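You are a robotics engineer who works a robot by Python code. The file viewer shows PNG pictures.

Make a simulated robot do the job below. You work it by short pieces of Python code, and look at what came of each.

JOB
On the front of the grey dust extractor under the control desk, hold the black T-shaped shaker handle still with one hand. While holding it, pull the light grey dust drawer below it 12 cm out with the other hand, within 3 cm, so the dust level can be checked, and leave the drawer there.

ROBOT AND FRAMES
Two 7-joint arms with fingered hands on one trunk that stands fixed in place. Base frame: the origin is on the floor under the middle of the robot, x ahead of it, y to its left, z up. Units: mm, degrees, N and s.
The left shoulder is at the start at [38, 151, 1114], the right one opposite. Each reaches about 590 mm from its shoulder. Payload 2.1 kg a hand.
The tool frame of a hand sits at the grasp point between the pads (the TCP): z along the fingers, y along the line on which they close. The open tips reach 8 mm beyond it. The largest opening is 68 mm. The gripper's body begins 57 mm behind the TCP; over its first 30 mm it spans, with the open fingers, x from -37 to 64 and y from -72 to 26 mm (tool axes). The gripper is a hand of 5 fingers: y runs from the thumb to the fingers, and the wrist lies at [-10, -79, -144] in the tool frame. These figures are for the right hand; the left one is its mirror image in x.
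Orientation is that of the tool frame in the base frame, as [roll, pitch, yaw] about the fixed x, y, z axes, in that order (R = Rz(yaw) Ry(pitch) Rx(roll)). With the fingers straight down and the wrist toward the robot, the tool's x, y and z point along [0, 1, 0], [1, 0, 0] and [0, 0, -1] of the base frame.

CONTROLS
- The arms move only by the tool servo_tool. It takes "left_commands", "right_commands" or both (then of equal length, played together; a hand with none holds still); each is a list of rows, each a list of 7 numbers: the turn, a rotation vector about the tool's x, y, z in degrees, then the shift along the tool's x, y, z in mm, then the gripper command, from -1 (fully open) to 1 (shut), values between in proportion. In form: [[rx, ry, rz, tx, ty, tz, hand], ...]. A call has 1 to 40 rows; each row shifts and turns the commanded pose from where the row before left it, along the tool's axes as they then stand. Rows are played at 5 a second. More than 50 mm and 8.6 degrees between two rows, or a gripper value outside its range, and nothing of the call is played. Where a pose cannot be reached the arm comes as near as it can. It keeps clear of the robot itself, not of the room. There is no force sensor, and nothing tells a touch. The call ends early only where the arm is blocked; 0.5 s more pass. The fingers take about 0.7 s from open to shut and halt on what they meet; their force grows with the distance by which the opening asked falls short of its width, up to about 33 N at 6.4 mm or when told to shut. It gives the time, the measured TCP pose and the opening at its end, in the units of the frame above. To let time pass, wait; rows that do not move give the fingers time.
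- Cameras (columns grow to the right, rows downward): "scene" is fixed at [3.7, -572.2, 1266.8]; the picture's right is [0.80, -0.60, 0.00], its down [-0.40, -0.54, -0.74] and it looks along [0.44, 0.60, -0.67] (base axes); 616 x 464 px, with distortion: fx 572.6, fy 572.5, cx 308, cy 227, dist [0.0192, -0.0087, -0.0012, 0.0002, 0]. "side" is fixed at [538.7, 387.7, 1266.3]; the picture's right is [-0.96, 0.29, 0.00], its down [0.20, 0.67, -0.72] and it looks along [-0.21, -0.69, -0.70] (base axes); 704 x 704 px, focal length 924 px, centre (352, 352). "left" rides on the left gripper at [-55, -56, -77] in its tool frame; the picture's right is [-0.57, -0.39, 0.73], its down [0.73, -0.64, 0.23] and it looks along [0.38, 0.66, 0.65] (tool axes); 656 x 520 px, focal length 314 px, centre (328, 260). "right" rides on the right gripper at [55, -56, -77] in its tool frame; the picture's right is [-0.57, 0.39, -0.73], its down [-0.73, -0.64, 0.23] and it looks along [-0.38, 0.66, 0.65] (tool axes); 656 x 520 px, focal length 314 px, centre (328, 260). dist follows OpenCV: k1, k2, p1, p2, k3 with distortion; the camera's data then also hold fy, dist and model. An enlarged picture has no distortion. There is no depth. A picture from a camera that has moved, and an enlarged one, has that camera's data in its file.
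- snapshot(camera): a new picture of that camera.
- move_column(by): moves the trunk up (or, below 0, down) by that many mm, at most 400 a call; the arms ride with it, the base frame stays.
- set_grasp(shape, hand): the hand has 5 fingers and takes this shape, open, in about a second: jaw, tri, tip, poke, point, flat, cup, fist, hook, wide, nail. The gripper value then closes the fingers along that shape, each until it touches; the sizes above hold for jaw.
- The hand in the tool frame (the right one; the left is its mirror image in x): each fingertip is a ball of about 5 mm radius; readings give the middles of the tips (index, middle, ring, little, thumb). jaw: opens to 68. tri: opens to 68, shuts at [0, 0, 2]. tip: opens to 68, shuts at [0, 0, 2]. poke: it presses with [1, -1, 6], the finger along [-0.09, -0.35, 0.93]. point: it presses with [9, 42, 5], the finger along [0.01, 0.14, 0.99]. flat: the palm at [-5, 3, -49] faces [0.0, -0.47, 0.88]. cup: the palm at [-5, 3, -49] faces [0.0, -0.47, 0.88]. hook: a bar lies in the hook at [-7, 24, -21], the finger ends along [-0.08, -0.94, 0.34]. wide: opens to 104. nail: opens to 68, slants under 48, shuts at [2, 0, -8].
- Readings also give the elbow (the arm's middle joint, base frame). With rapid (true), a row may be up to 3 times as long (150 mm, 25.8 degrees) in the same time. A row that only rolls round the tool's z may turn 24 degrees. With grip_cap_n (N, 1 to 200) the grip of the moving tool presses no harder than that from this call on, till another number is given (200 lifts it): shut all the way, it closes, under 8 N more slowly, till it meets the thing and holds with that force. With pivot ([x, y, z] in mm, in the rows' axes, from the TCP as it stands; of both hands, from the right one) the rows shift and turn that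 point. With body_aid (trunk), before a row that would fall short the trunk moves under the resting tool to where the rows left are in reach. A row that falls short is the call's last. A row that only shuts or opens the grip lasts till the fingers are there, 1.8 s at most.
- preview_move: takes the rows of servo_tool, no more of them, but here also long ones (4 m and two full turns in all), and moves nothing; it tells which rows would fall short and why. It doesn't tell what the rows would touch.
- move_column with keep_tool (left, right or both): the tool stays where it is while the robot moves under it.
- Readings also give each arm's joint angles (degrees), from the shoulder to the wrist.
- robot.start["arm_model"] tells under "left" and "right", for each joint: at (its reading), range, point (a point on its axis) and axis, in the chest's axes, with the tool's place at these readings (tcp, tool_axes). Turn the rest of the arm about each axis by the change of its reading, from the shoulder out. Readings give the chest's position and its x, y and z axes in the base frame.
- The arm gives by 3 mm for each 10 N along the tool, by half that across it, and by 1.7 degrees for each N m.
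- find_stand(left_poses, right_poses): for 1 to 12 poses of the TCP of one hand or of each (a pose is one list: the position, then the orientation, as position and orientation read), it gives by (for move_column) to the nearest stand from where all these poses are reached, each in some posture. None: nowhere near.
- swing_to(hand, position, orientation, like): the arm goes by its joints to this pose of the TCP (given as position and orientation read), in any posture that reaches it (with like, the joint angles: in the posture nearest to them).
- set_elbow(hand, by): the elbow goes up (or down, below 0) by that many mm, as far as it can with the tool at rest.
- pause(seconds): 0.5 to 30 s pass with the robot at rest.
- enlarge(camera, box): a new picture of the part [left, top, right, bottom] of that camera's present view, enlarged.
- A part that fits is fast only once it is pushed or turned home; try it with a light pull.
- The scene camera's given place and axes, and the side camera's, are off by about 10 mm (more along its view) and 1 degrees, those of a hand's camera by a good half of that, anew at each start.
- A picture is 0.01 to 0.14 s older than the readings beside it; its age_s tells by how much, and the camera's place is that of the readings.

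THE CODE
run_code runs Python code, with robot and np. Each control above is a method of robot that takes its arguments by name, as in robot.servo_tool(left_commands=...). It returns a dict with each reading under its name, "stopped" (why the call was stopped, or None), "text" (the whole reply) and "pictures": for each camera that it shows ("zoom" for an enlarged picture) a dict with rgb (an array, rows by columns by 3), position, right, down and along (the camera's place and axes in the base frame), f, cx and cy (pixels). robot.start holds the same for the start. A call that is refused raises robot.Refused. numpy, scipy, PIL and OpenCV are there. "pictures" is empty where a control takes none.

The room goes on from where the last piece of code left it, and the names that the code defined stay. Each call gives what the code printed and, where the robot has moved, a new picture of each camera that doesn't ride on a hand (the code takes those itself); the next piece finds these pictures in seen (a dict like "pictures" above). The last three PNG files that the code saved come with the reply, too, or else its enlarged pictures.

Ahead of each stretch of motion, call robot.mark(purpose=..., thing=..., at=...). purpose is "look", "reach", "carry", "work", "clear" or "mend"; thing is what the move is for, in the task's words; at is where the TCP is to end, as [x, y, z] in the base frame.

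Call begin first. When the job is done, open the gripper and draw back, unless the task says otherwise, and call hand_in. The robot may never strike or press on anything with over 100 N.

Request:
begin()

```text
The code runs in /workdir/runs/start0.
t: 0.0
left_position: [300.5, 2.6, 869.5]
left_orientation: [180.0, -0.1, 89.9]
left_opening: 67.5
left_shape: jaw
left_fingertips: [[-3.8, 37.4, 2.9], [7.0, 38.4, 3.5], [17.9, 38.8, 0.2], [28.3, 37.3, -11.2], [0.0, -39.3, 1.5]]
left_joint angles: [20.0, 4.8, -45.3, 122.2, -12.4, -103.1, 41.4]
left_elbow: [112.8, 148.4, 907.5]
right_position: [221.9, -203.5, 836.8]
right_orientation: [-179.9, -0.1, 90.2]
right_opening: 67.6
right_shape: jaw
right_fingertips: [[4.2, 38.7, 1.8], [-6.2, 39.6, 3.4], [-18.4, 39.0, 0.4], [-28.4, 37.5, -12.2], [-0.1, -38.7, 0.9]]
right_joint angles: [-33.5, 36.4, 8.8, 144.1, 18.8, -67.6, 26.1]
right_elbow: [-50.9, -281.7, 962.9]
trunk travel left (down, up): [-355.0, 549.0]
chest position: [20.8, -1.9, 1116.2]
chest axes: [[0.9965, 0.0003, -0.0836], [-0.0002, 1.0, 0.0013], [0.0836, -0.0013, 0.9965]]
at 0 s; pictures: scene, side
```

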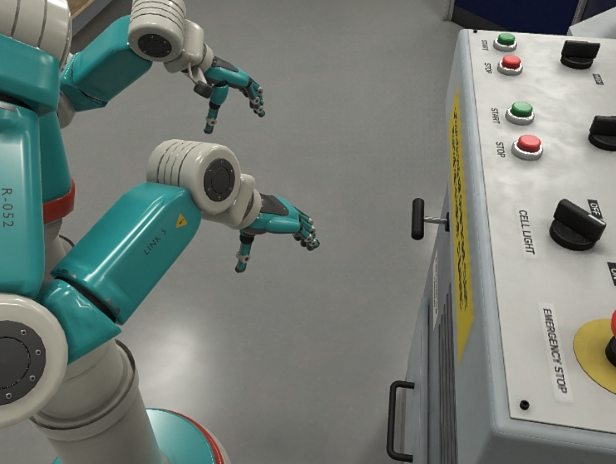

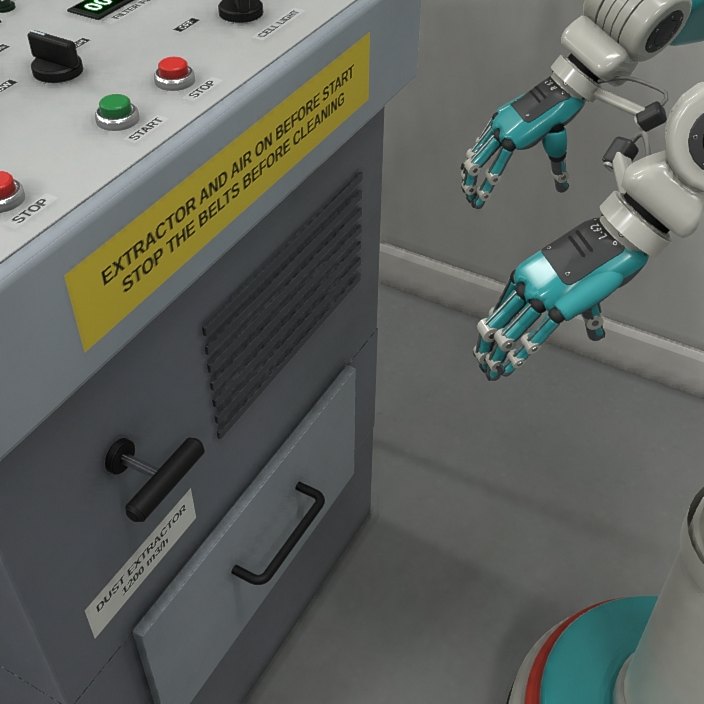

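```python
import numpy as np, json
from PIL import Image
print(robot.start.keys())
for k,v in robot.start['pictures'].items():
    print(k,{a:b for a,b in v.items() if a!='rgb'})
print(robot.start['arm_model'])
S={}
for c in ['left','right']:
    r=robot.snapshot(camera=c)
    p=r['pictures'][c]; S[c]=p
    print({a:b for a,b in p.items() if a!='rgb'})
    Image.fromarray(p['rgb']).save(f'{c}0.png')
```

```text
dict_keys(['stopped', 'text', 't', 'left_position', 'left_orientation', 'left_opening', 'left_shape', 'left_fingertips', 'left_joint angles', 'left_elbow', 'right_position', 'right_orientation', 'right_opening', 'right_shape', 'right_fingertips', 'right_joint angles', 'right_elbow', 'trunk travel left (down, up)', 'chest position', 'chest axes', 'pictures', 'arm_model'])
scene {'position': array([   3.7, -572.2, 1266.8]), 'right': array([ 0.8011, -0.5985,  0.    ]), 'down': array([-0.4003, -0.5358, -0.7434]), 'along': array([ 0.4449,  0.5956, -0.6688]), 'f': 572.6, 'cx': 308.0, 'cy': 227.0, 'fy': 572.5, 'dist': array([ 0.0192, -0.0087, -0.0012,  0.0002,  0.    ]), 'model': 'radial', 'age_s': 0.088}
right {'position': array([ 164.2, -148.2,  915.3]), 'right': array([ 0.3894, -0.568 ,  0.725 ]), 'down': array([-0.6402, -0.7329, -0.2303]), 'along': array([ 0.6622, -0.3745, -0.6491]), 'f': 313.9, 'cx': 328.0, 'cy': 260.0, 'age_s': 0.083}
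left {'position': array([244.9, -52.4, 947. ]), 'right': array([-0.3872, -0.5663, -0.7276]), 'down': array([-0.6409,  0.7326, -0.2292]), 'along': array([ 0.6628,  0.3775, -0.6467]), 'f': 313.9, 'cx': 328.0, 'cy': 260.0, 'age_s': 0.086}
side {'position': array([ 538.7,  387.7, 1266.3]), 'right': array([-0.9563,  0.2923,  0.    ]), 'down': array([ 0.2038,  0.6667, -0.7169]), 'along': array([-0.2096, -0.6856, -0.6972]), 'f': 923.7, 'cx': 352.0, 'cy': 352.0, 'age_s': 0.092}
{'left': {'at': [20.03, 4.79, -45.28, 122.22, -12.36, -103.1, 41.38], 'range': [[-66.0, 170.0], [-23.0, 147.0], [-147.0, 147.0], [2.0, 144.0], [-164.0, 164.0], [-115.0, 115.0], [-172.0, 172.0]], 'point': [[17.5, 93.1, 0.0], [17.5, 152.3, -0.1], [40.0, 157.7, -61.4], [109.8, 152.3, -199.7], [151.7, 103.0, -174.8], [205.5, 14.9, -84.6], [242.3, 14.8, -125.6]], 'axis': [[-0.0001, -1.0, 0.0013], [0.9388, 0.0003, 0.3446], [-0.3434, -0.0822, 0.9356], [-0.6469, -0.7015, -0.2991], [-0.3929, 0.6428, -0.6576], [-0.4921, -0.7511, -0.4401], [-0.6676, 0.0011, 0.7445]], 'slides': [False, False, False, False, False, False, False], 'tcp': [296.7, 4.8, -221.2], 'tool_axes': [[-0.0001, 1.0, -0.0016], [0.9964, 0.0002, 0.0851], [0.0851, -0.0016, -0.9964]]}, 'right': {'at': [-33.51, 36.39, 8.8, 144.08, 18.84, -67.59, 26.13], 'range': [[-66.0, 170.0], [-23.0, 147.0], [-147.0, 147.0], [2.0, 144.0], [-164.0, 164.0], [-115.0, 115.0], [-172.0, 172.0]], 'point': [[17.5, -90.2, 0.2], [17.5, -149.4, 0.3], [-11.6, -188.3, -43.7], [-57.1, -282.3, -158.2], [10.5, -267.3, -160.5], [130.1, -211.3, -123.5], [166.8, -211.3, -164.5]], 'axis': [[-0.0001, -1.0, 0.0013], [-0.835, 0.0008, 0.5502], [-0.443, -0.594, -0.6715], [0.1948, -0.7948, 0.5747], [0.8721, 0.4084, 0.2693], [0.3292, -0.8972, 0.2944], [0.6671, 0.0003, -0.745]], 'slides': [False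, False, False, False, False, False, False], 'tcp': [221.2, -201.4, -260.2], 'tool_axes': [[-0.0013, 1.0, -0.0008], [0.9964, 0.0014, 0.0844], [0.0844, -0.0006, -0.9964]]}}
{'position': array([244.9, -52.4, 947. ]), 'right': array([-0.3872, -0.5663, -0.7276]), 'down': array([-0.6409,  0.7326, -0.2292]), 'along': array([ 0.6628,  0.3775, -0.6467]), 'f': 313.9, 'cx': 328.0, 'cy': 260.0, 'age_s': 0.086}
{'position': array([ 164.2, -148.2,  915.3]), 'right': array([ 0.3894, -0.568 ,  0.725 ]), 'down': array([-0.6402, -0.7329, -0.2303]), 'along': array([ 0.6622, -0.3745, -0.6491]), 'f': 313.9, 'cx': 328.0, 'cy': 260.0, 'age_s': 0.083}
at 0 s; pictures: left0.png, right0.png
```

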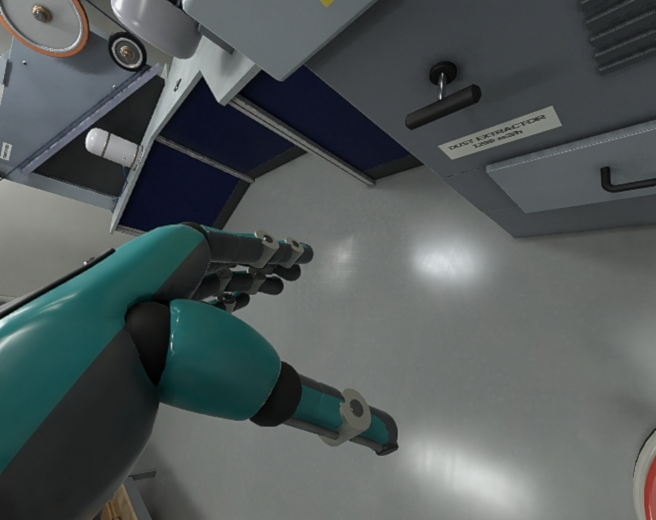

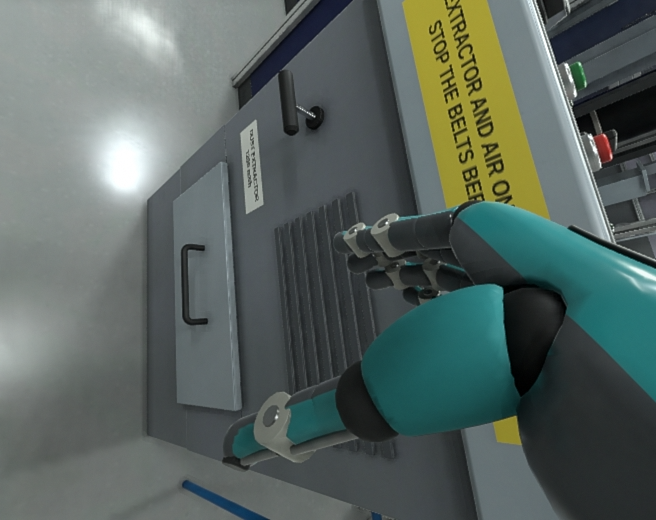

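```python
Z={}
def enl(cam,box,name):
    r=robot.enlarge(camera=cam,box=box)
    p=r['pictures']['zoom']; Z[name]=p
    Image.fromarray(p['rgb']).save(name+'.png')
    print(name,p['rgb'].shape,{a:b for a,b in p.items() if a!='rgb'})
    return p
enl('side',[80,400,240,560],'sideT')
enl('side',[200,450,360,610],'sideD')
enl('scene',[380,170,480,270],'sceneT')
```

```text
sideT (704, 704, 3) {'position': array([ 538.7,  387.7, 1266.3]), 'right': array([-0.9563,  0.2923,  0.    ]), 'down': array([ 0.2038,  0.6667, -0.7169]), 'along': array([-0.2096, -0.6856, -0.6972]), 'f': 4064.3, 'cx': 1196.8, 'cy': -211.2, 'age_s': 0.092}
sideD (704, 704, 3) {'position': array([ 538.7,  387.7, 1266.3]), 'right': array([-0.9563,  0.2923,  0.    ]), 'down': array([ 0.2038,  0.6667, -0.7169]), 'along': array([-0.2096, -0.6856, -0.6972]), 'f': 4064.3, 'cx': 668.8, 'cy': -431.2, 'age_s': 0.092}
sceneT (462, 616, 3) {'position': array([   3.7, -572.2, 1266.8]), 'right': array([ 0.8011, -0.5985,  0.    ]), 'down': array([-0.4003, -0.5358, -0.7434]), 'along': array([ 0.4449,  0.5956, -0.6688]), 'f': 2645.8, 'cx': -254.8, 'cy': 263.1, 'age_s': 0.088}
at 0 s; pictures: sideT.png, sideD.png, sceneT.png
```

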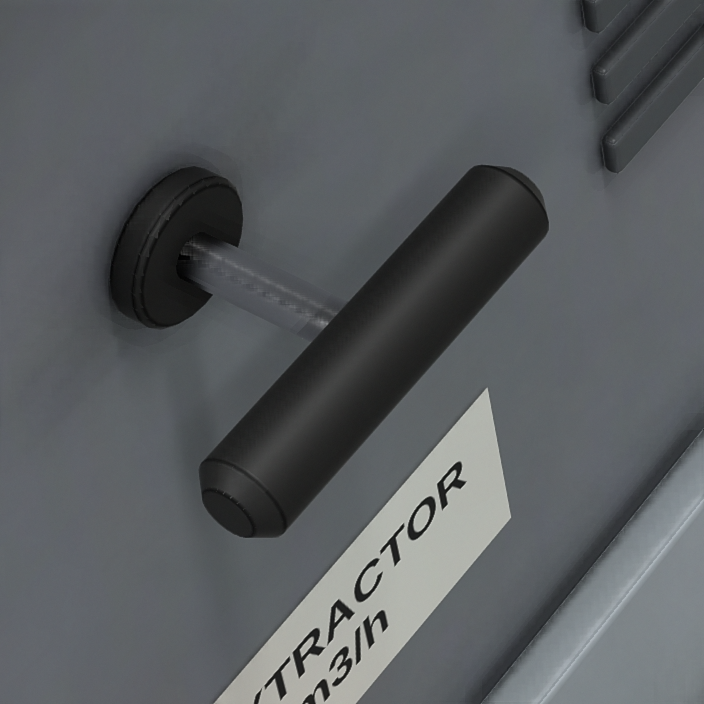

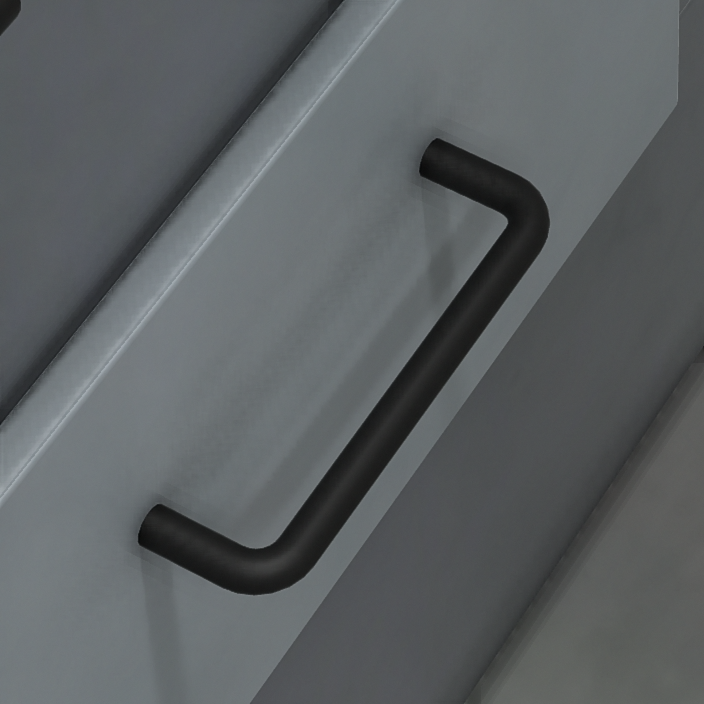

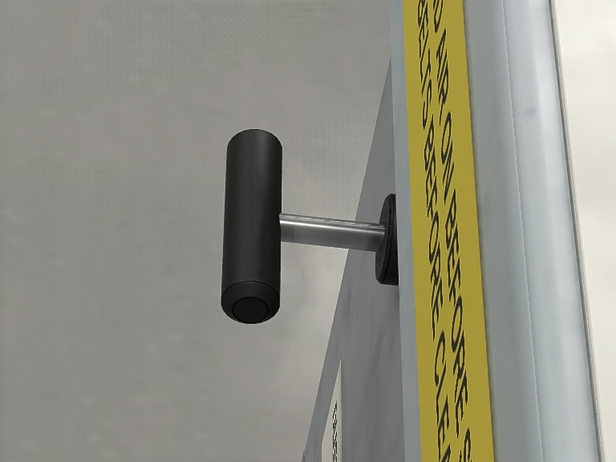

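```python
enl('scene',[360,364,460,464],'sceneD')
enl('right',[250,50,350,150],'rightT')
enl('right',[140,225,260,345],'rightD')
```

```text
sceneD (462, 616, 3) {'position': array([   3.7, -572.2, 1266.8]), 'right': array([ 0.8011, -0.5985,  0.    ]), 'down': array([-0.4003, -0.5358, -0.7434]), 'along': array([ 0.4449,  0.5956, -0.6688]), 'f': 2652.4, 'cx': -163.7, 'cy': -634.2, 'age_s': 0.088}
rightT (520, 656, 3) {'position': array([ 164.2, -148.2,  915.3]), 'right': array([ 0.3894, -0.568 ,  0.725 ]), 'down': array([-0.6402, -0.7329, -0.2303]), 'along': array([ 0.6622, -0.3745, -0.6491]), 'f': 1632.2, 'cx': 473.6, 'cy': 1092.0, 'age_s': 0.083}
rightD (520, 656, 3) {'position': array([ 164.2, -148.2,  915.3]), 'right': array([ 0.3894, -0.568 ,  0.725 ]), 'down': array([-0.6402, -0.7329, -0.2303]), 'along': array([ 0.6622, -0.3745, -0.6491]), 'f': 1360.2, 'cx': 882.7, 'cy': 151.7, 'age_s': 0.083}
at 0 s; pictures: sceneD.png, rightT.png, rightD.png
```

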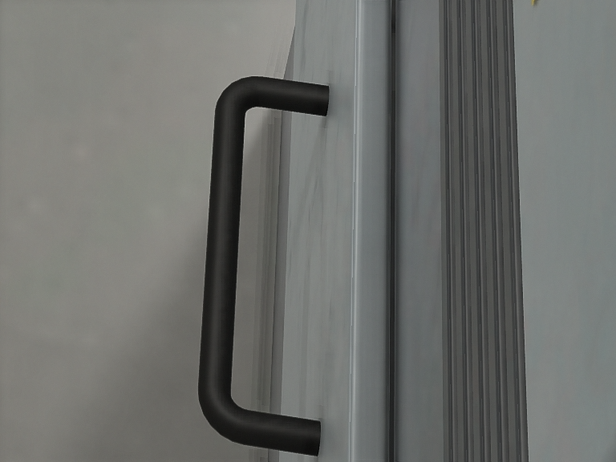

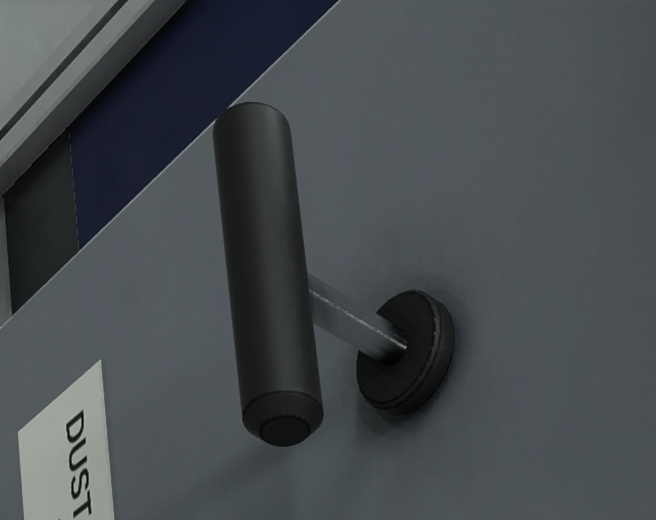

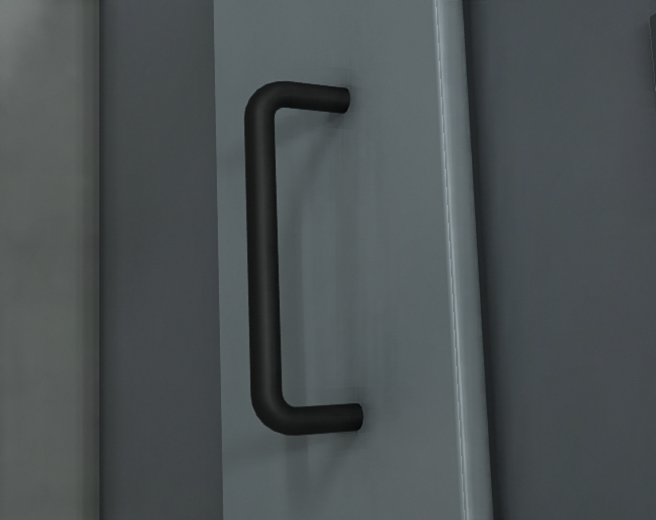

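```python
enl('left',[390,45,500,155],'leftT')
enl('left',[556,125,656,225],'leftD')
```

```text
leftT (520, 656, 3) {'position': array([244.9, -52.4, 947. ]), 'right': array([-0.3872, -0.5663, -0.7276]), 'down': array([-0.6409,  0.7326, -0.2292]), 'along': array([ 0.6628,  0.3775, -0.6467]), 'f': 1483.8, 'cx': -225.1, 'cy': 1016.4, 'age_s': 0.086}
leftD (520, 656, 3) {'position': array([244.9, -52.4, 947. ]), 'right': array([-0.3872, -0.5663, -0.7276]), 'down': array([-0.6409,  0.7326, -0.2292]), 'along': array([ 0.6628,  0.3775, -0.6467]), 'f': 1632.2, 'cx': -1049.6, 'cy': 702.0, 'age_s': 0.086}
at 0 s; pictures: leftT.png, leftD.png
```

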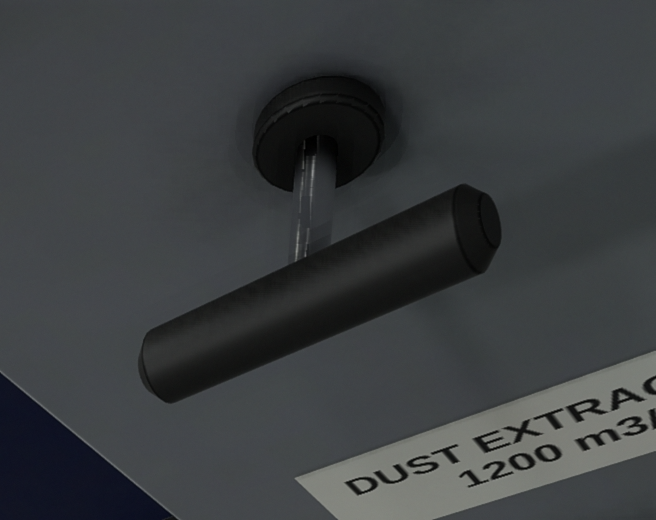

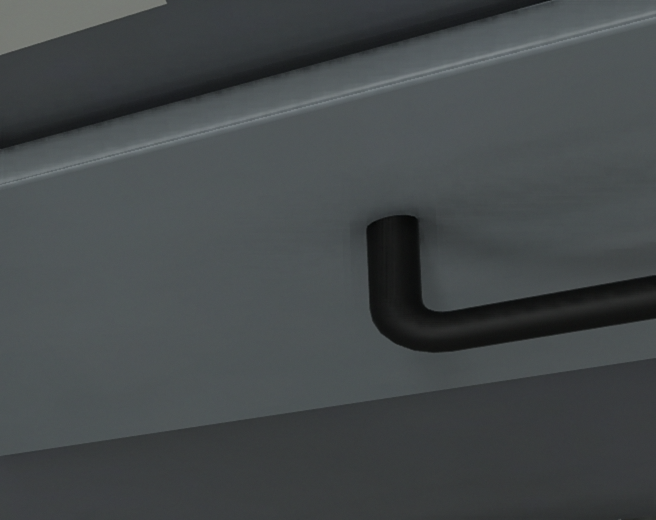

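```python
def ray(p,uv):
    d=p['along']+p['right']*(uv[0]-p['cx'])/p['f']+p['down']*(uv[1]-p['cy'])/p['f']
    return np.array(p['position'],float),d/np.linalg.norm(d)
def tri(obs,verbose=True,name=''):
    A=np.zeros((3,3));b=np.zeros(3);rs=[]
    for p,uv in obs:
        o,d=ray(Z[p] if isinstance(p,str) else p,uv);M=np.eye(3)-np.outer(d,d);A+=M;b+=M@o;rs.append((o,d))
    x=np.linalg.solve(A,b)
    if verbose: print(name,x.round(1),[round(float(np.linalg.norm(np.cross(x-o,d))),1) for o,d in rs])
    return x
def proj(p,x):
    v=np.array(x)-p['position'];z=v@p['along']
    return np.array([p['cx']+p['f']*(v@p['right'])/z,p['cy']+p['f']*(v@p['down'])/z])
Z['side']=robot.start['pictures']['side'];Z['scene']=robot.start['pictures']['scene'];Z['left']=S['left'];Z['right']=S['right']
OBS={
'Tbase':[('sideT',(196,256)),('sceneT',(385,238)),('rightT',(392,346)),('leftT',(317,148))],
'Tright':[('sideT',(516,196)),('sceneT',(251,308)),('rightT',(285,430)),('leftT',(489,221))],
'Tleft':[('sideT',(227,512)),('sceneT',(254,143)),('rightT',(250,119)),('leftT',(149,369))],
'DbaseL':[('sideD',(152,525)),('sceneD',(327,101)),('rightD',(345,100)),('leftD',(392,225))],
'DbaseR':[('sideD',(432,158)),('sceneD',(319,438)),('rightD',(358,416))],
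'DcornL':[('sideD',(268,588)),('sceneD',(230,89)),('rightD',(258,92)),('leftD',(396,337))],
'DcornR':[('sideD',(545,209)),('sceneD',(212,424)),('rightD',(268,423))],
'labelLT':[('side',(85,610)),('rightT',(101,360)),('leftT',(295,477)),('sceneT',(340,359))],
}
P={k:tri(v,name=k) for k,v in OBS.items()}
```

```text
Tbase [ 584.  -151.5  655.5] [7.8, 10.1, 1.7, 2.9]
Tright [ 521.7 -150.   655.2] [8.2, 9.9, 3.0, 2.4]
Tleft [585.1 -87.7 656.2] [6.6, 9.2, 1.1, 2.7]
DbaseL [ 498.7 -219.6  344.2] [4.8, 11.8, 6.9, 3.1]
DbaseR [ 398.6 -317.1  345.5] [7.5, 11.6, 9.3]
DcornL [ 472.9 -192.7  343. ] [4.1, 11.3, 7.6, 2.2]
DcornR [ 372.2 -290.3  344.8] [6.7, 11.3, 9.4]
labelLT [ 645.9 -100.   520.2] [4.6, 2.7, 3.8, 10.0]
at 0 s; pictures: none, as the robot has not moved
```

```python
from scipy.spatial.transform import Rotation as Rot
def RM(o): return Rot.from_euler('xyz',o,degrees=True).as_matrix()
st=robot.start
tips={}
for h in ['left','right']:
    R=RM(st[h+'_orientation']);p=np.array(st[h+'_position'])
    tips[h]=np.array([p+R@np.array(t) for t in st[h+'_fingertips']])
    print(h,tips[h].round(1))
    for c in ['scene','side']:
        print(c,[proj(Z[c],t).round(1) for t in tips[h]])
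enl('side',[450,270,630,400],'sideLH')
enl('side',[440,110,600,230],'sideRH')
enl('scene',[220,195,340,285],'sceneRH')
```

```text
left [[337.9  -1.3 866.6]
 [338.9   9.5 866. ]
 [339.3  20.4 869.3]
 [337.8  30.8 880.7]
 [261.2   2.7 868. ]]
scene [array([252. , 119.4]), array([248.3, 116.1]), array([244. , 110.4]), array([238.3, 100. ]), array([199. , 136.3])]
side [array([475.2, 330.5]), array([480.2, 342.7]), array([486.9, 350.5]), array([497.9, 347.9]), array([587.3, 309.3])]
right [[ 260.6 -199.2  834.9]
 [ 261.5 -209.6  833.3]
 [ 261.  -221.8  836.3]
 [ 259.5 -231.8  848.9]
 [ 183.2 -203.7  836. ]]
scene [array([292. , 243.8]), array([298.3, 249.8]), array([304.6, 254.4]), array([309.2, 251.9]), array([233.2, 276.7])]
side [array([466.6, 183.7]), array([460.6, 178.8]), array([456.1, 167.9]), array([454.5, 148.4]), array([549.9, 164.6])]
sideLH (704, 704, 3) {'position': array([ 538.7,  387.7, 1266.3]), 'right': array([-0.9563,  0.2923,  0.    ]), 'down': array([ 0.2038,  0.6667, -0.7169]), 'along': array([-0.2096, -0.6856, -0.6972]), 'f': 3612.7, 'cx': -383.3, 'cy': 418.5, 'age_s': 0.092}
sideRH (704, 704, 3) {'position': array([ 538.7,  387.7, 1266.3]), 'right': array([-0.9563,  0.2923,  0.    ]), 'down': array([ 0.2038,  0.6667, -0.7169]), 'along': array([-0.2096, -0.6856, -0.6972]), 'f': 4064.3, 'cx': -387.2, 'cy': 1152.8, 'age_s': 0.092}
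sceneRH (462, 616, 3) {'position': array([   3.7, -572.2, 1266.8]), 'right': array([ 0.8011, -0.5985,  0.    ]), 'down': array([-0.4003, -0.5358, -0.7434]), 'along': array([ 0.4449,  0.5956, -0.6688]), 'f': 2937.6, 'cx': 451.4, 'cy': 164.2, 'age_s': 0.088}
at 0 s; pictures: sideLH.png, sideRH.png, sceneRH.png
```

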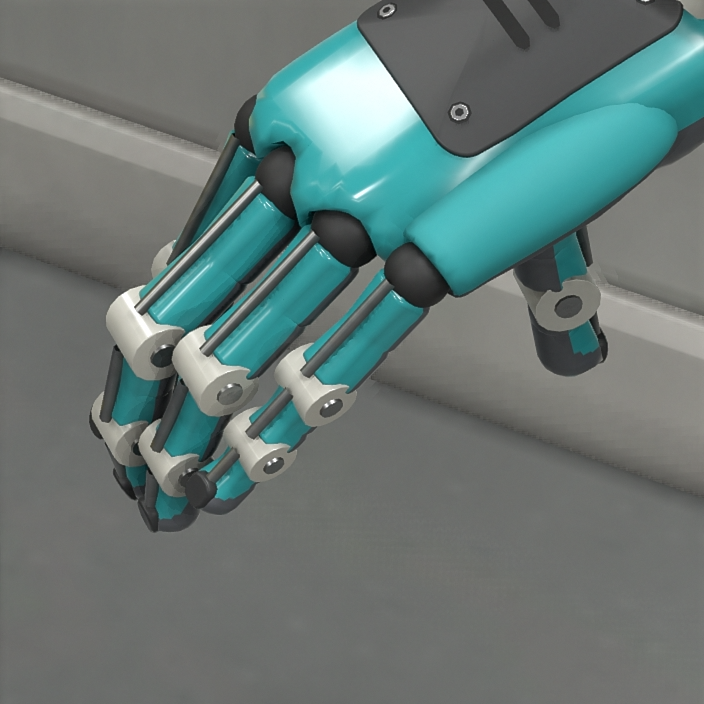

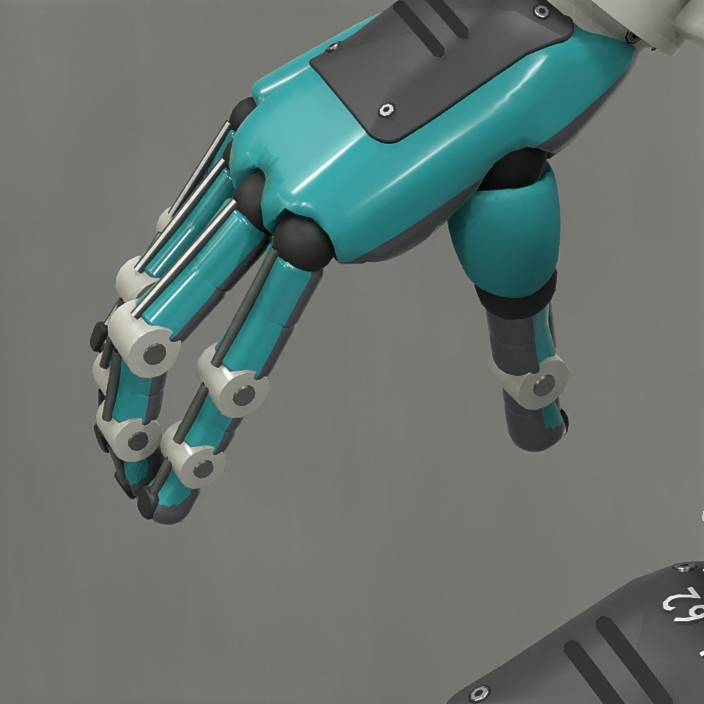

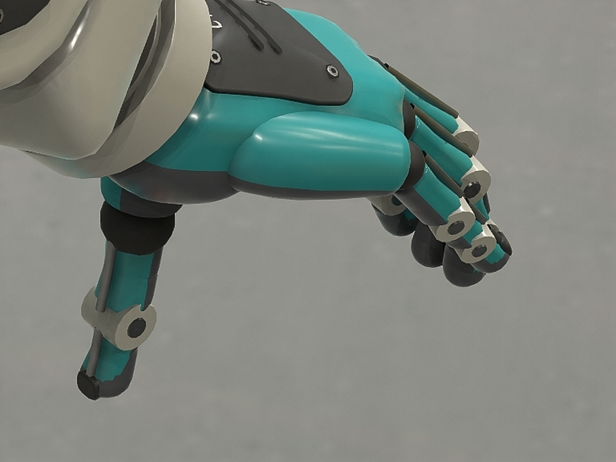

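```python
enl('scene',[180,60,290,145],'sceneLH')
enl('side',[60,470,240,680],'sideLab')
enl('right',[150,105,290,245],'rightLab')
```

```text
sceneLH (462, 616, 3) {'position': array([   3.7, -572.2, 1266.8]), 'right': array([ 0.8011, -0.5985,  0.    ]), 'down': array([-0.4003, -0.5358, -0.7434]), 'along': array([ 0.4449,  0.5956, -0.6688]), 'f': 3121.2, 'cx': 705.2, 'cy': 908.1, 'age_s': 0.088}
sideLab (704, 704, 3) {'position': array([ 538.7,  387.7, 1266.3]), 'right': array([-0.9563,  0.2923,  0.    ]), 'down': array([ 0.2038,  0.6667, -0.7169]), 'along': array([-0.2096, -0.6856, -0.6972]), 'f': 3096.6, 'cx': 1029.2, 'cy': -395.6, 'age_s': 0.092}
rightLab (520, 656, 3) {'position': array([ 164.2, -148.2,  915.3]), 'right': array([ 0.3894, -0.568 ,  0.725 ]), 'down': array([-0.6402, -0.7329, -0.2303]), 'along': array([ 0.6622, -0.3745, -0.6491]), 'f': 1165.9, 'cx': 729.1, 'cy': 575.7, 'age_s': 0.083}
at 0 s; pictures: sceneLH.png, sideLab.png, rightLab.png
```

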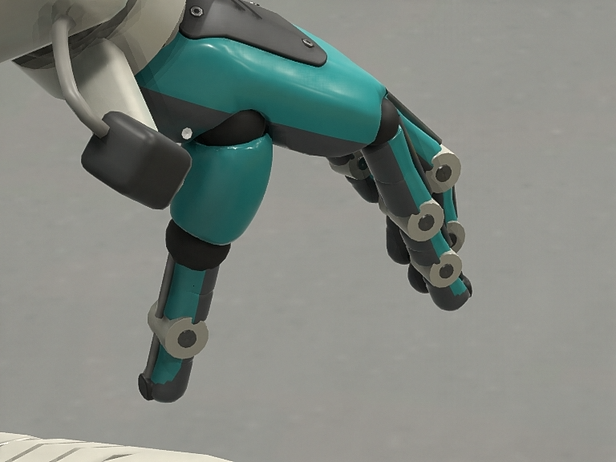

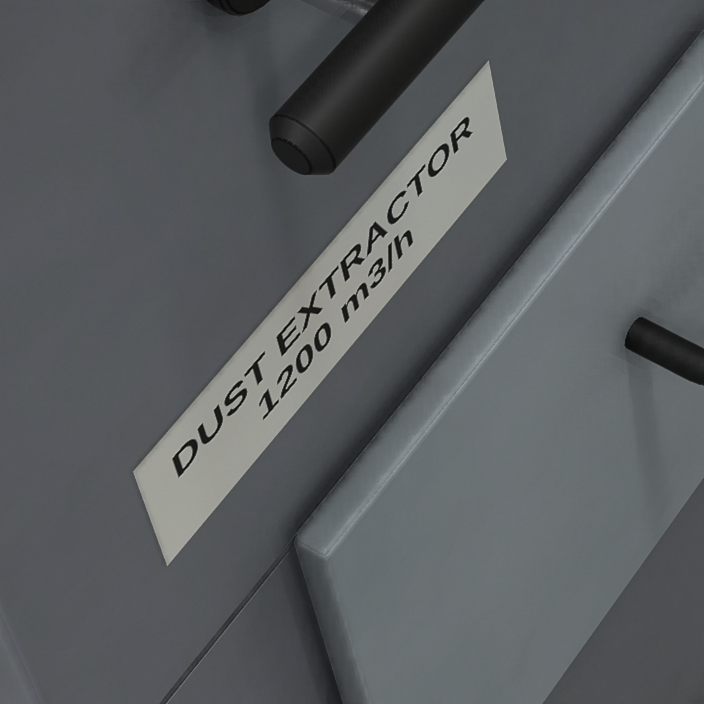

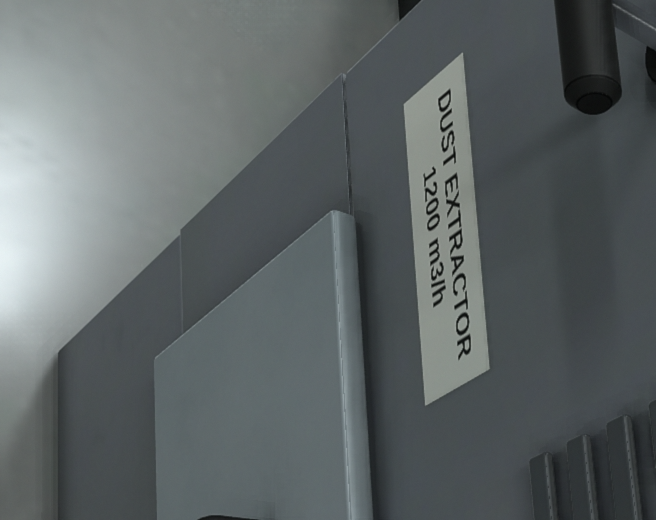

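```python
enl('left',[425,95,585,225],'leftLab')
enl('scene',[400,230,480,370],'sceneLab')
enl('side',[260,330,400,530],'sideDR')
```

```text
leftLab (520, 656, 3) {'position': array([244.9, -52.4, 947. ]), 'right': array([-0.3872, -0.5663, -0.7276]), 'down': array([-0.6409,  0.7326, -0.2292]), 'along': array([ 0.6628,  0.3775, -0.6467]), 'f': 1255.6, 'cx': -380.0, 'cy': 660.0, 'age_s': 0.086}
sceneLab (462, 616, 3) {'position': array([   3.7, -572.2, 1266.8]), 'right': array([ 0.8011, -0.5985,  0.    ]), 'down': array([-0.4003, -0.5358, -0.7434]), 'along': array([ 0.4449,  0.5956, -0.6688]), 'f': 1890.1, 'cx': -127.1, 'cy': -10.0, 'age_s': 0.088}
sideDR (704, 704, 3) {'position': array([ 538.7,  387.7, 1266.3]), 'right': array([-0.9563,  0.2923,  0.    ]), 'down': array([ 0.2038,  0.6667, -0.7169]), 'along': array([-0.2096, -0.6856, -0.6972]), 'f': 3251.5, 'cx': 429.4, 'cy': 77.4, 'age_s': 0.092}
at 0 s; pictures: leftLab.png, sceneLab.png, sideDR.png
```

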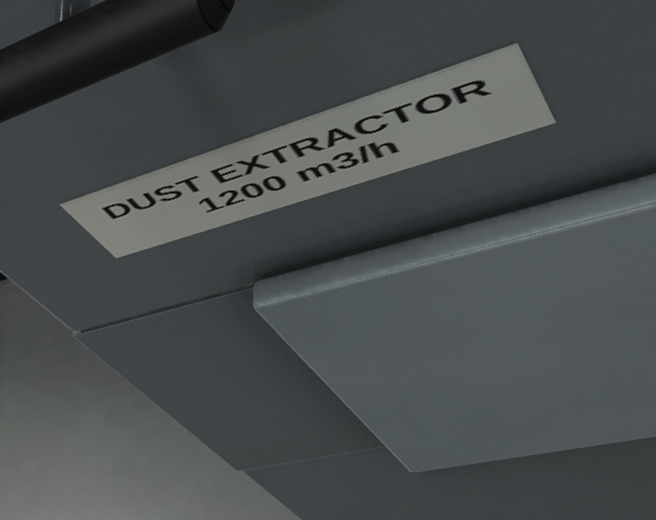

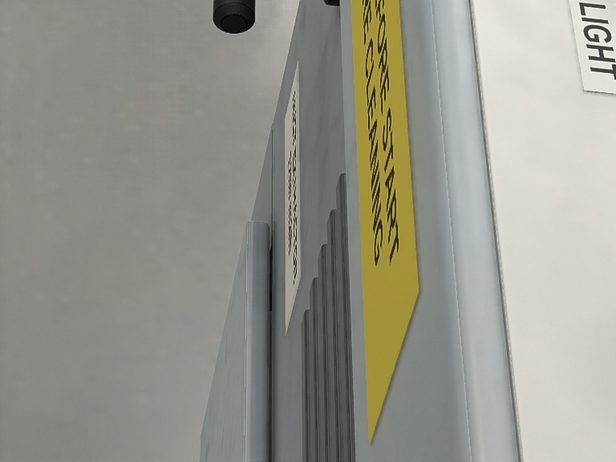

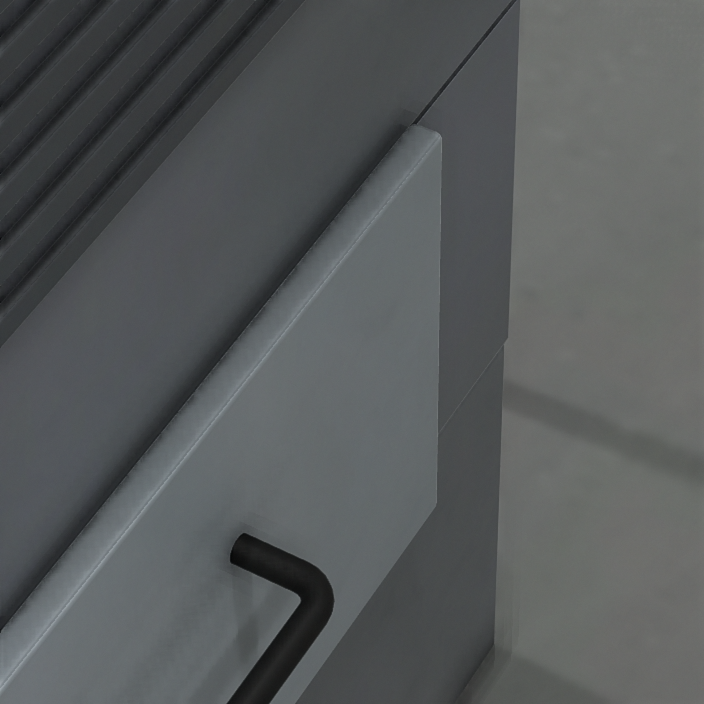

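```python
from scipy.optimize import least_squares
OBS['labelLT']=[('sideLab',(133,472)),('rightLab',(463,53)),('leftLab',(60,205)),('sceneLab',(299,61))]
OBS['labelLB']=[('sideLab',(167,566)),('rightLab',(404,104)),('leftLab',(117,258))]
OBS['labelRT']=[('sideLab',(489,61)),('rightLab',(489,370)),('leftLab',(518,43))]
OBS['labelRB']=[('sideLab',(506,159)),('rightLab',(425,405)),('leftLab',(555,122)),('sceneLab',(286,335))]
OBS['drLT']=[('sideLab',(326,557)),('rightLab',(333,212)),('leftLab',(255,306)),('sceneLab',(247,223))]
OBS['drLB']=[('rightLab',(155,358)),('leftLab',(412,471))]
OBS['drRT']=[('sideDR',(441,137)),('right',(234,410))]
OBS['drRB']=[('sideDR',(437,503)),('right',(177,403))]
OBS['seamL']=[('rightLab',(343,74)),('leftLab',(76,333))]
OBS['seamL2']=[('rightLab',(180,234)),('leftLab',(240,471))]
OBS['floorL']=[('rightLab',(58,353)),('left',(515,237))]
OBS['floorR']=[('sideDR',(495,645)),('right',(147,435))]
OBS['yelRT']=[('side',(370,33)),('sceneLab',(419,293))]
OBS['yelRB']=[('side',(369,100)),('sceneLab',(370,445)),('right',(497,443))]
KN=[(tips['left'][4],'sideLH',(568,346)),(tips['left'][3],'sideLH',(222,487)),(tips['left'][2],'sideLH',(172,503)),
(tips['right'][4],'sideRH',(535,423)),(tips['right'][0],'sideRH',(172,500)),
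(tips['right'][4],'sceneRH',(113,377)),(tips['right'][0],'sceneRH',(398,215)),(tips['right'][1],'sceneRH',(431,246)),(tips['right'][2],'sceneRH',(464,266)),(tips['right'][3],'sceneRH',(490,253)),
(tips['left'][4],'sceneLH',(168,383)),(tips['left'][0],'sceneLH',(450,291))]
cams=['scene','side','left','right']
def camof(n):
    for c in cams:
        if n.startswith(c): return c
def adj(p,d):
    q=dict(p);M=np.array([p['right'],p['down'],p['along']]).T
    M2=M@Rot.from_rotvec(np.radians(d[3:])).as_matrix()
    q['position']=p['position']+M@d[:3];q['right'],q['down'],q['along']=M2.T
    return q
names=list(OBS);P0=np.array([tri(OBS[n],False) for n in names])
def res(x):
    D={c:x[6*i:6*i+6] for i,c in enumerate(cams)};X=x[24:].reshape(-1,3);r=[]
    for n,Xp in zip(names,X):
        for pn,uv in OBS[n]:
            p=adj(Z[pn],D[camof(pn)]);sc=Z[pn]['f']/Z[camof(pn)]['f']
            sig=(0.4*sc if sc>1.1 else 1.0)*(2 if n.startswith(('Dcorn','floor','Tl','Tr')) else 1)
            r+=list((proj(p,Xp)-uv)/sig)
        if n.startswith('floor'): r.append(Xp[2]/5)
    for Xp,pn,uv in KN:
        p=adj(Z[pn],D[camof(pn)]);r+=list((proj(p,Xp)-uv)/6)
    for c in cams:
        s=1 if c in('scene','side') else .55
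        r+=list(D[c]/(np.array([7,7,12,.7,.7,.7])*s))
    return np.array(r)
sol=least_squares(res,np.r_[np.zeros(24),P0.ravel()])
D={c:sol.x[6*i:6*i+6] for i,c in enumerate(cams)}
print(sol.cost,len(sol.fun),np.abs(sol.fun).max());print({c:v.round(2) for c,v in D.items()})
cov=np.linalg.inv(sol.jac.T@sol.jac);sd=np.sqrt(np.diag(cov))[24:].reshape(-1,3)
P={n:x for n,x in zip(names,sol.x[24:].reshape(-1,3))}
for n,s in zip(names,sd):print(n,P[n].round(1),s.round(1))
```

```text
18.20152936872588 176 2.0964906505409653
{'scene': array([ -1.85,   2.08, -15.73,  -0.47,  -0.48,  -0.57]), 'side': array([-2.73, -7.1 , -3.34,  0.43, -0.3 , -1.47]), 'left': array([ 1.89, -3.01, -5.35,  0.1 ,  0.06, -0.29]), 'right': array([ 1.3 , -0.06,  7.82,  0.2 ,  0.16, -0.36])}
Tbase [ 581.4 -155.8  657.3] [1.8 1.5 1.7]
Tright [ 518.8 -155.1  657.3] [1.7 1.5 1.7]
Tleft [581.7 -92.3 657.9] [1.9 1.5 1.8]
DbaseL [ 495.7 -226.7  346.8] [2.5 2.2 3.3]
DbaseR [ 396.6 -325.6  347.5] [2.3 2.4 3.3]
DcornL [ 469.6 -200.2  346. ] [2.5 2.2 3.5]
DcornR [ 369.6 -299.2  347.5] [2.3 2.4 3.5]
labelLT [ 643.1 -104.7  520.3] [2.5 1.8 2.4]
labelLB [ 642.7 -104.4  470.6] [2.7 1.9 2.7]
labelRT [ 529.3 -217.3  521.6] [2.  1.8 2.3]
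labelRB [ 529.2 -216.8  472.5] [2.2 1.9 2.5]
drLT [ 602.7 -123.3  424. ] [2.7 2.  2.9]
drLB [ 598.  -122.1  214.9] [5.3 2.5 8.9]
drRT [ 292.6 -431.3  426.3] [2.  3.4 4. ]
drRB [ 290.1 -432.7  209.7] [2.7 4.4 6.3]
seamL [672.2 -71.1 421.5] [5.4 2.1 5.9]
seamL2 [678.5 -69.8 208.2] [ 6.9  2.7 10.1]
floorL [ 6.708e+02 -7.090e+01  1.000e-01] [5.3 3.7 5. ]
floorR [ 237.2 -504.    -0.9] [3.9 4.9 4.8]
yelRT [ 290.6 -415.9  887.8] [1.2 1.4 1.3]
yelRB [ 290.4 -415.4  818.9] [1.1 1.4 1.3]
at 0 s; pictures: none, as the robot has not moved
```

```python
up=np.array([0,0,1.])
dirs=[P['Tleft']-P['Tright'],P['DbaseL']-P['DbaseR'],P['labelLT']-P['labelRT'],P['drLT']-P['drRT'],P['floorL']-P['floorR']]
print([np.degrees(np.arctan2(d[1],d[0])).round(2) for d in dirs])
ang=np.radians(44.85);u=np.array([np.cos(ang),np.sin(ang),0]);n=np.array([-u[1],u[0],0])
C=np.array([u,n,up])
for k,v in P.items():print(k,(C@v).round(1))
def A(name): return adj(Z[name],D[camof(name)])
def onplane(p,uv,nn,c):
    o,d=ray(p,uv);return o+d*(c-o@nn)/(d@nn)
for nm,uvs in [('sideD',[(384,385),(420,410)]),('sceneD',[(206,260),(237,260)]),('rightD',[(247,255),(278,255)])]:
    print(nm,[(C@onplane(A(nm),uv,up,347)).round(1) for uv in uvs], (C@onplane(A(nm),np.mean(uvs,0),up,347)).round(1))
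    p=A(nm);print(' dia',np.linalg.norm(np.subtract(*uvs))*((np.array([420,-250,347])-p['position'])@p['along'])/p['f'])
Tc=(P['Tleft']+P['Tright'])/2
def ori(a,yaw=0,roll=0):
    a=np.radians(a);z=-n*np.cos(a)-up*np.sin(a);y=up*np.cos(a)-n*np.sin(a);x=np.cross(y,z)
    R=np.array([x,y,z]).T
    return R@Rot.from_euler('y',yaw,degrees=True).as_matrix()@Rot.from_euler('z',roll,degrees=True).as_matrix()
def eul(R): return Rot.from_matrix(R).as_euler('xyz',degrees=True)
def pose(p,R): return [float(v) for v in list(p)+list(eul(R))]
Dc=(P['DbaseL']+P['DbaseR'])/2+38*n
print(Tc,Dc)
for a in [0,15,30,45]:
    r=robot.find_stand(left_poses=[pose(Tc,ori(a))]);print('L',a,r['text'])
for a in [20,30,45,60,75,90]:
    r=robot.find_stand(right_poses=[pose(Dc,ori(a)),pose(Dc+120*n,ori(a))]);print('R',a,r['text'])
```

```text
[np.float64(44.96), np.float64(44.93), np.float64(44.72), np.float64(44.81), np.float64(44.97)]
Tbase [ 302.3 -520.5  657.3]
Tright [ 258.5 -475.9  657.3]
Tleft [ 347.3 -475.7  657.9]
DbaseL [ 191.5 -510.3  346.8]
DbaseR [  51.5 -510.5  347.5]
DcornL [ 191.8 -473.1  346. ]
DcornR [  51.  -472.8  347.5]
labelLT [ 382.1 -527.7  520.3]
labelLB [ 382.1 -527.3  470.6]
labelRT [ 222.  -527.3  521.6]
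labelRB [ 222.3 -526.9  472.5]
drLT [ 340.4 -512.4  424. ]
drLB [ 337.8 -508.3  214.9]
drRT [ -96.7 -512.2  426.3]
drRB [ -99.5 -511.4  209.7]
seamL [ 426.4 -524.4  421.5]
seamL2 [ 431.8 -528.   208.2]
floorL [ 4.256e+02 -5.233e+02  1.000e-01]
floorR [-187.3 -524.6   -0.9]
yelRT [ -87.3 -499.8  887.8]
yelRB [ -87.1 -499.3  818.9]
sideD [array([ 123.7, -480.6,  347. ]), array([ 125.7, -467.9,  347. ])] [ 124.7 -474.3  347. ]
 dia 11.917042411496105
sceneD [array([ 115.1, -466.8,  347. ]), array([ 117. , -478.4,  347. ])] [ 116.  -472.6  347. ]
 dia 11.799496108819021
rightD [array([ 120.3, -466. ,  347. ]), array([ 120.6, -478.8,  347. ])] [ 120.5 -472.4  347. ]
 dia 12.938439964400507
[ 550.26553385 -123.70584235  657.57451007] [ 419.32930092 -249.20194656  347.14582199]
L 0 by: None
L 15 by: None
L 30 by: None
L 45 by: None
R 20 by: None
R 30 by: None
R 45 by: None
R 60 by: None
R 75 by: None
R 90 by: None
at 0 s; pictures: scene, side
```

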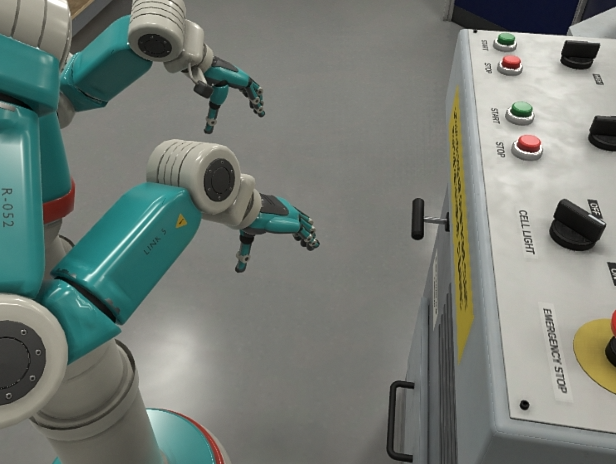

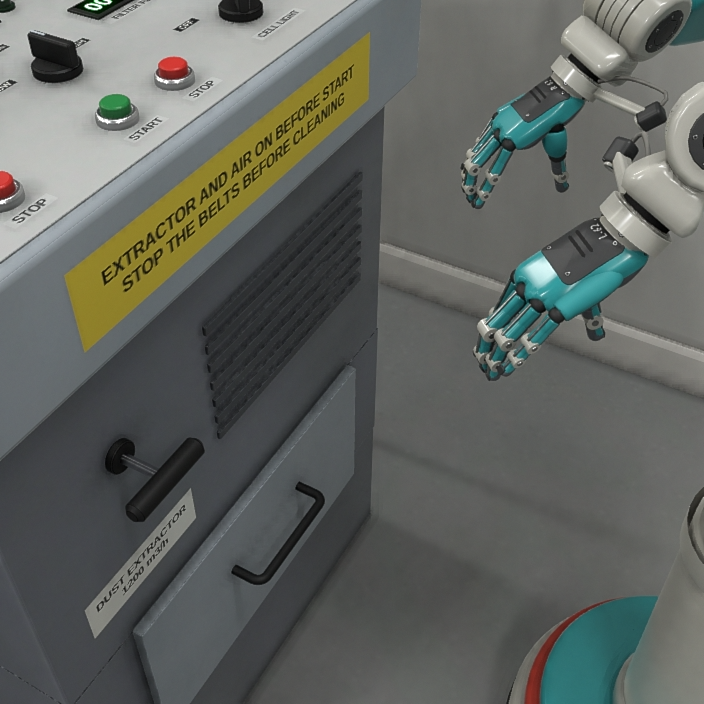

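```python
import time
def fs(l=None,r=None):
    kw={}
    if l: kw['left_poses']=l
    if r: kw['right_poses']=r
    return robot.find_stand(**kw)
t=time.time()
r=fs(l=[[300,0,600,180,0,90]]);print(r,time.time()-t)
for p in [[300,150,400],[400,150,400],[500,150,400],[300,150,300],[400,150,300],[200,150,250],[300,150,200],[550,150,650],[600,150,650],[650,150,650],[700,150,650]]:
    print(p,fs(l=[p+[180,0,90]])['text'],time.time()-t)
def rows_to(p0,R0,p1,R1,g):
    rv=Rot.from_matrix(R0.T@R1).as_rotvec(degrees=True);tt=R0.T@(np.array(p1)-p0)
    return [float(v) for v in list(rv)+list(tt)+[g]]
pl=np.array(st['left_position']);Rl=RM(st['left_orientation']);pr=np.array(st['right_position']);Rr=RM(st['right_orientation'])
print(robot.preview_move(left_commands=[rows_to(pl,Rl,Tc,ori(30),-1)])['text'])
print(robot.preview_move(right_commands=[rows_to(pr,Rr,Dc,ori(60),-1)])['text'])
```

```text
{'stopped': None, 'text': 'by: -200.0', 'by': -200.0, 'pictures': {}} 0.21744751930236816
[300, 150, 400] by: -300.0 0.4168236255645752
[400, 150, 400] by: -300.0 0.6233704090118408
[500, 150, 400] by: None 0.8131029605865479
[300, 150, 300] by: -300.0 1.0111167430877686
[400, 150, 300] by: None 1.2058215141296387
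[200, 150, 250] by: None 1.397627353668213
[300, 150, 200] by: None 1.5881073474884033
[550, 150, 650] by: -300.0 1.7855007648468018
[600, 150, 650] by: None 1.9765865802764893
[650, 150, 650] by: None 2.164135217666626
[700, 150, 650] by: None 2.3523988723754883
left hand would fall short: row 1 (row 1: the arm is stretched; short by 161.0 mm and 34.0 degrees; the last pose is in reach with the trunk moved by -350.0 mm; with body_aid the robot looks for a place from which the rows are in reach)
left fingertips at the last pose, as now bent (base frame): [[561.0, -140.0, 690.0], [570.0, -133.0, 691.0], [576.0, -124.0, 692.0], [575.0, -109.0, 696.0], [536.0, -110.0, 624.0]]
right hand would fall short: row 1 (row 1: the arm is stretched; short by 284.0 mm and 29.0 degrees; the last pose is in reach with the trunk moved by -350.0 mm; with body_aid the robot looks for a place from which the rows are in reach)
right fingertips at the last pose, as now bent (base frame): [[445.0, -270.0, 365.0], [438.0, -279.0, 365.0], [429.0, -286.0, 367.0], [417.0, -287.0, 377.0], [395.0, -226.0, 328.0]]
at 0 s; pictures: scene, side
```

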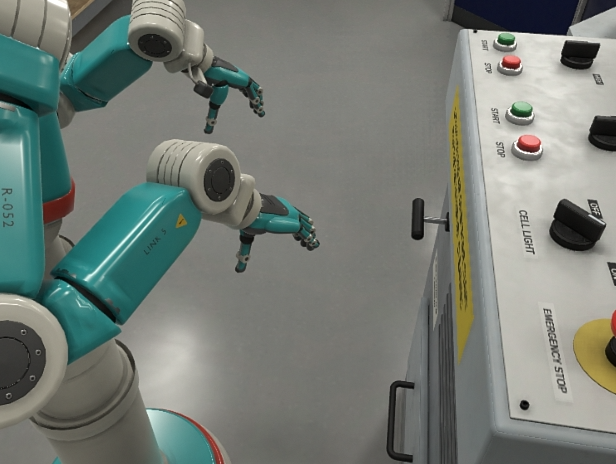

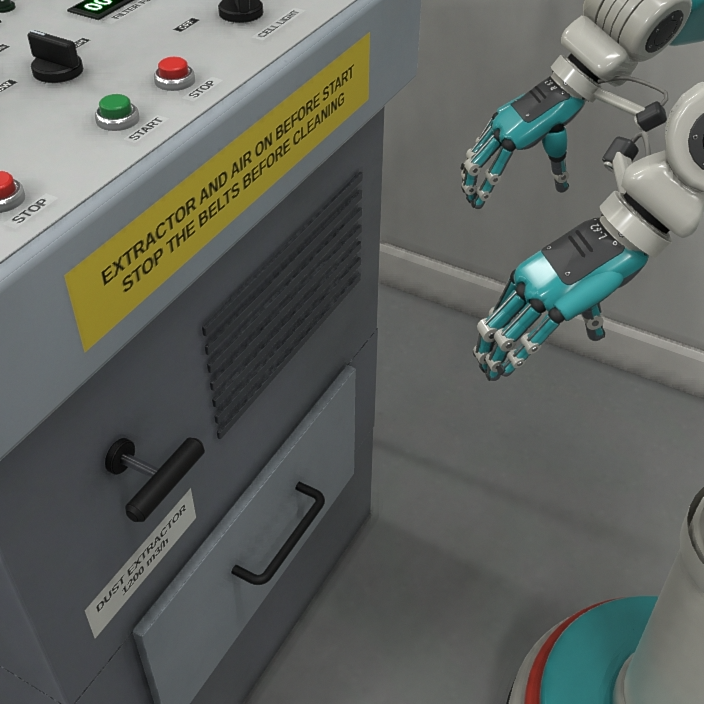

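```python
import re
def reach_low(p,R,h='left'):
    p0,R0=(pl,Rl) if h=='left' else (pr,Rr)
    t=robot.preview_move(**{h+'_commands':[rows_to(p0,R0,p,R,-1)]})['text']
    m=re.search(r'trunk moved by (-?[\d.]+)',t)
    return (float(m.group(1)) if m and 'lean' not in t else None),t
W={'left':np.array([10,-79,-144.]),'right':np.array([-10,-79,-144.])}
def Rdir(d):
    # flange axis along d
    d=d/np.linalg.norm(d);s=np.cross(d,up);s=-s/np.linalg.norm(s) ;v=np.cross(d,s)
    f=np.array([0,.667,.745]);M=np.array([[1,0,0],np.cross(f,[1,0,0]),f]).T
    return np.array([s,v,d]).T@M.T
print(Rdir(np.array([1,0,-1.])).round(2))
bd=[];t0=time.time()
for d in [[1,0,-.3],[1,0,-1],[.3,0,-1],[1,-.6,-.5],[1,.6,-.5]]:
    d=np.array(d,float);d/=np.linalg.norm(d);R=Rdir(d);o=np.array([80,151,760.]);lo,hi=300,600
    for i in range(7):
        m=(lo+hi)/2;by,t=reach_low(o+d*m-R@W['left'],R)
        if by is not None: lo=m;byl=by
        else: hi=m;tl=t
    print(d.round(2),lo,byl,(o+d*lo).round(0),tl.split('\n')[0][60:],time.time()-t0);bd.append(o+d*lo)
bd=np.array(bd)
s=least_squares(lambda c:np.linalg.norm(bd-c,axis=1)-420,[80,151,760]);print(s.x,s.fun)
```

```text
[[ 0.    1.    0.06]
 [ 1.    0.    0.  ]
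 [ 0.    0.06 -1.  ]]
[ 0.96  0.   -0.29] 438.28125 -350.0 [500. 151. 634.] ed; short by 258.0 mm and 17.0 degrees; no clear posture reaches the last pose from here; with body_aid the robot looks for a place from which the rows are in reach) 5.461177110671997
[ 0.71  0.   -0.71] 435.9375 -350.0 [388. 151. 452.] ed; short by 358.0 mm and 2.0 degrees; no clear posture reaches the last pose from here; with body_aid the robot looks for a place from which the rows are in reach) 11.026570081710815
[ 0.29  0.   -0.96] 428.90625 -350.0 [203. 151. 349.] ed; short by 409.0 mm and 14.0 degrees; no clear posture reaches the last pose from here; with body_aid the robot looks for a place from which the rows are in reach) 16.2708797454834
[ 0.79 -0.47 -0.39] 435.9375 -350.0 [424. -55. 588.] ed; short by 265.0 mm and 23.0 degrees; no clear posture reaches the last pose from here; with body_aid the robot looks for a place from which the rows are in reach) 20.761541843414307
[ 0.79  0.47 -0.39] 435.9375 -350.0 [424. 357. 588.] ed; short by 303.0 mm and 19.0 degrees; no clear posture reaches the last pose from here; with body_aid the robot looks for a place from which the rows are in reach) 25.341391801834106
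[ 98.05472416 150.99999999 755.64016209] [-0.26360955  0.1996098  -0.15117529  0.09829652  0.09829653]
at 0 s; pictures: scene, side
```

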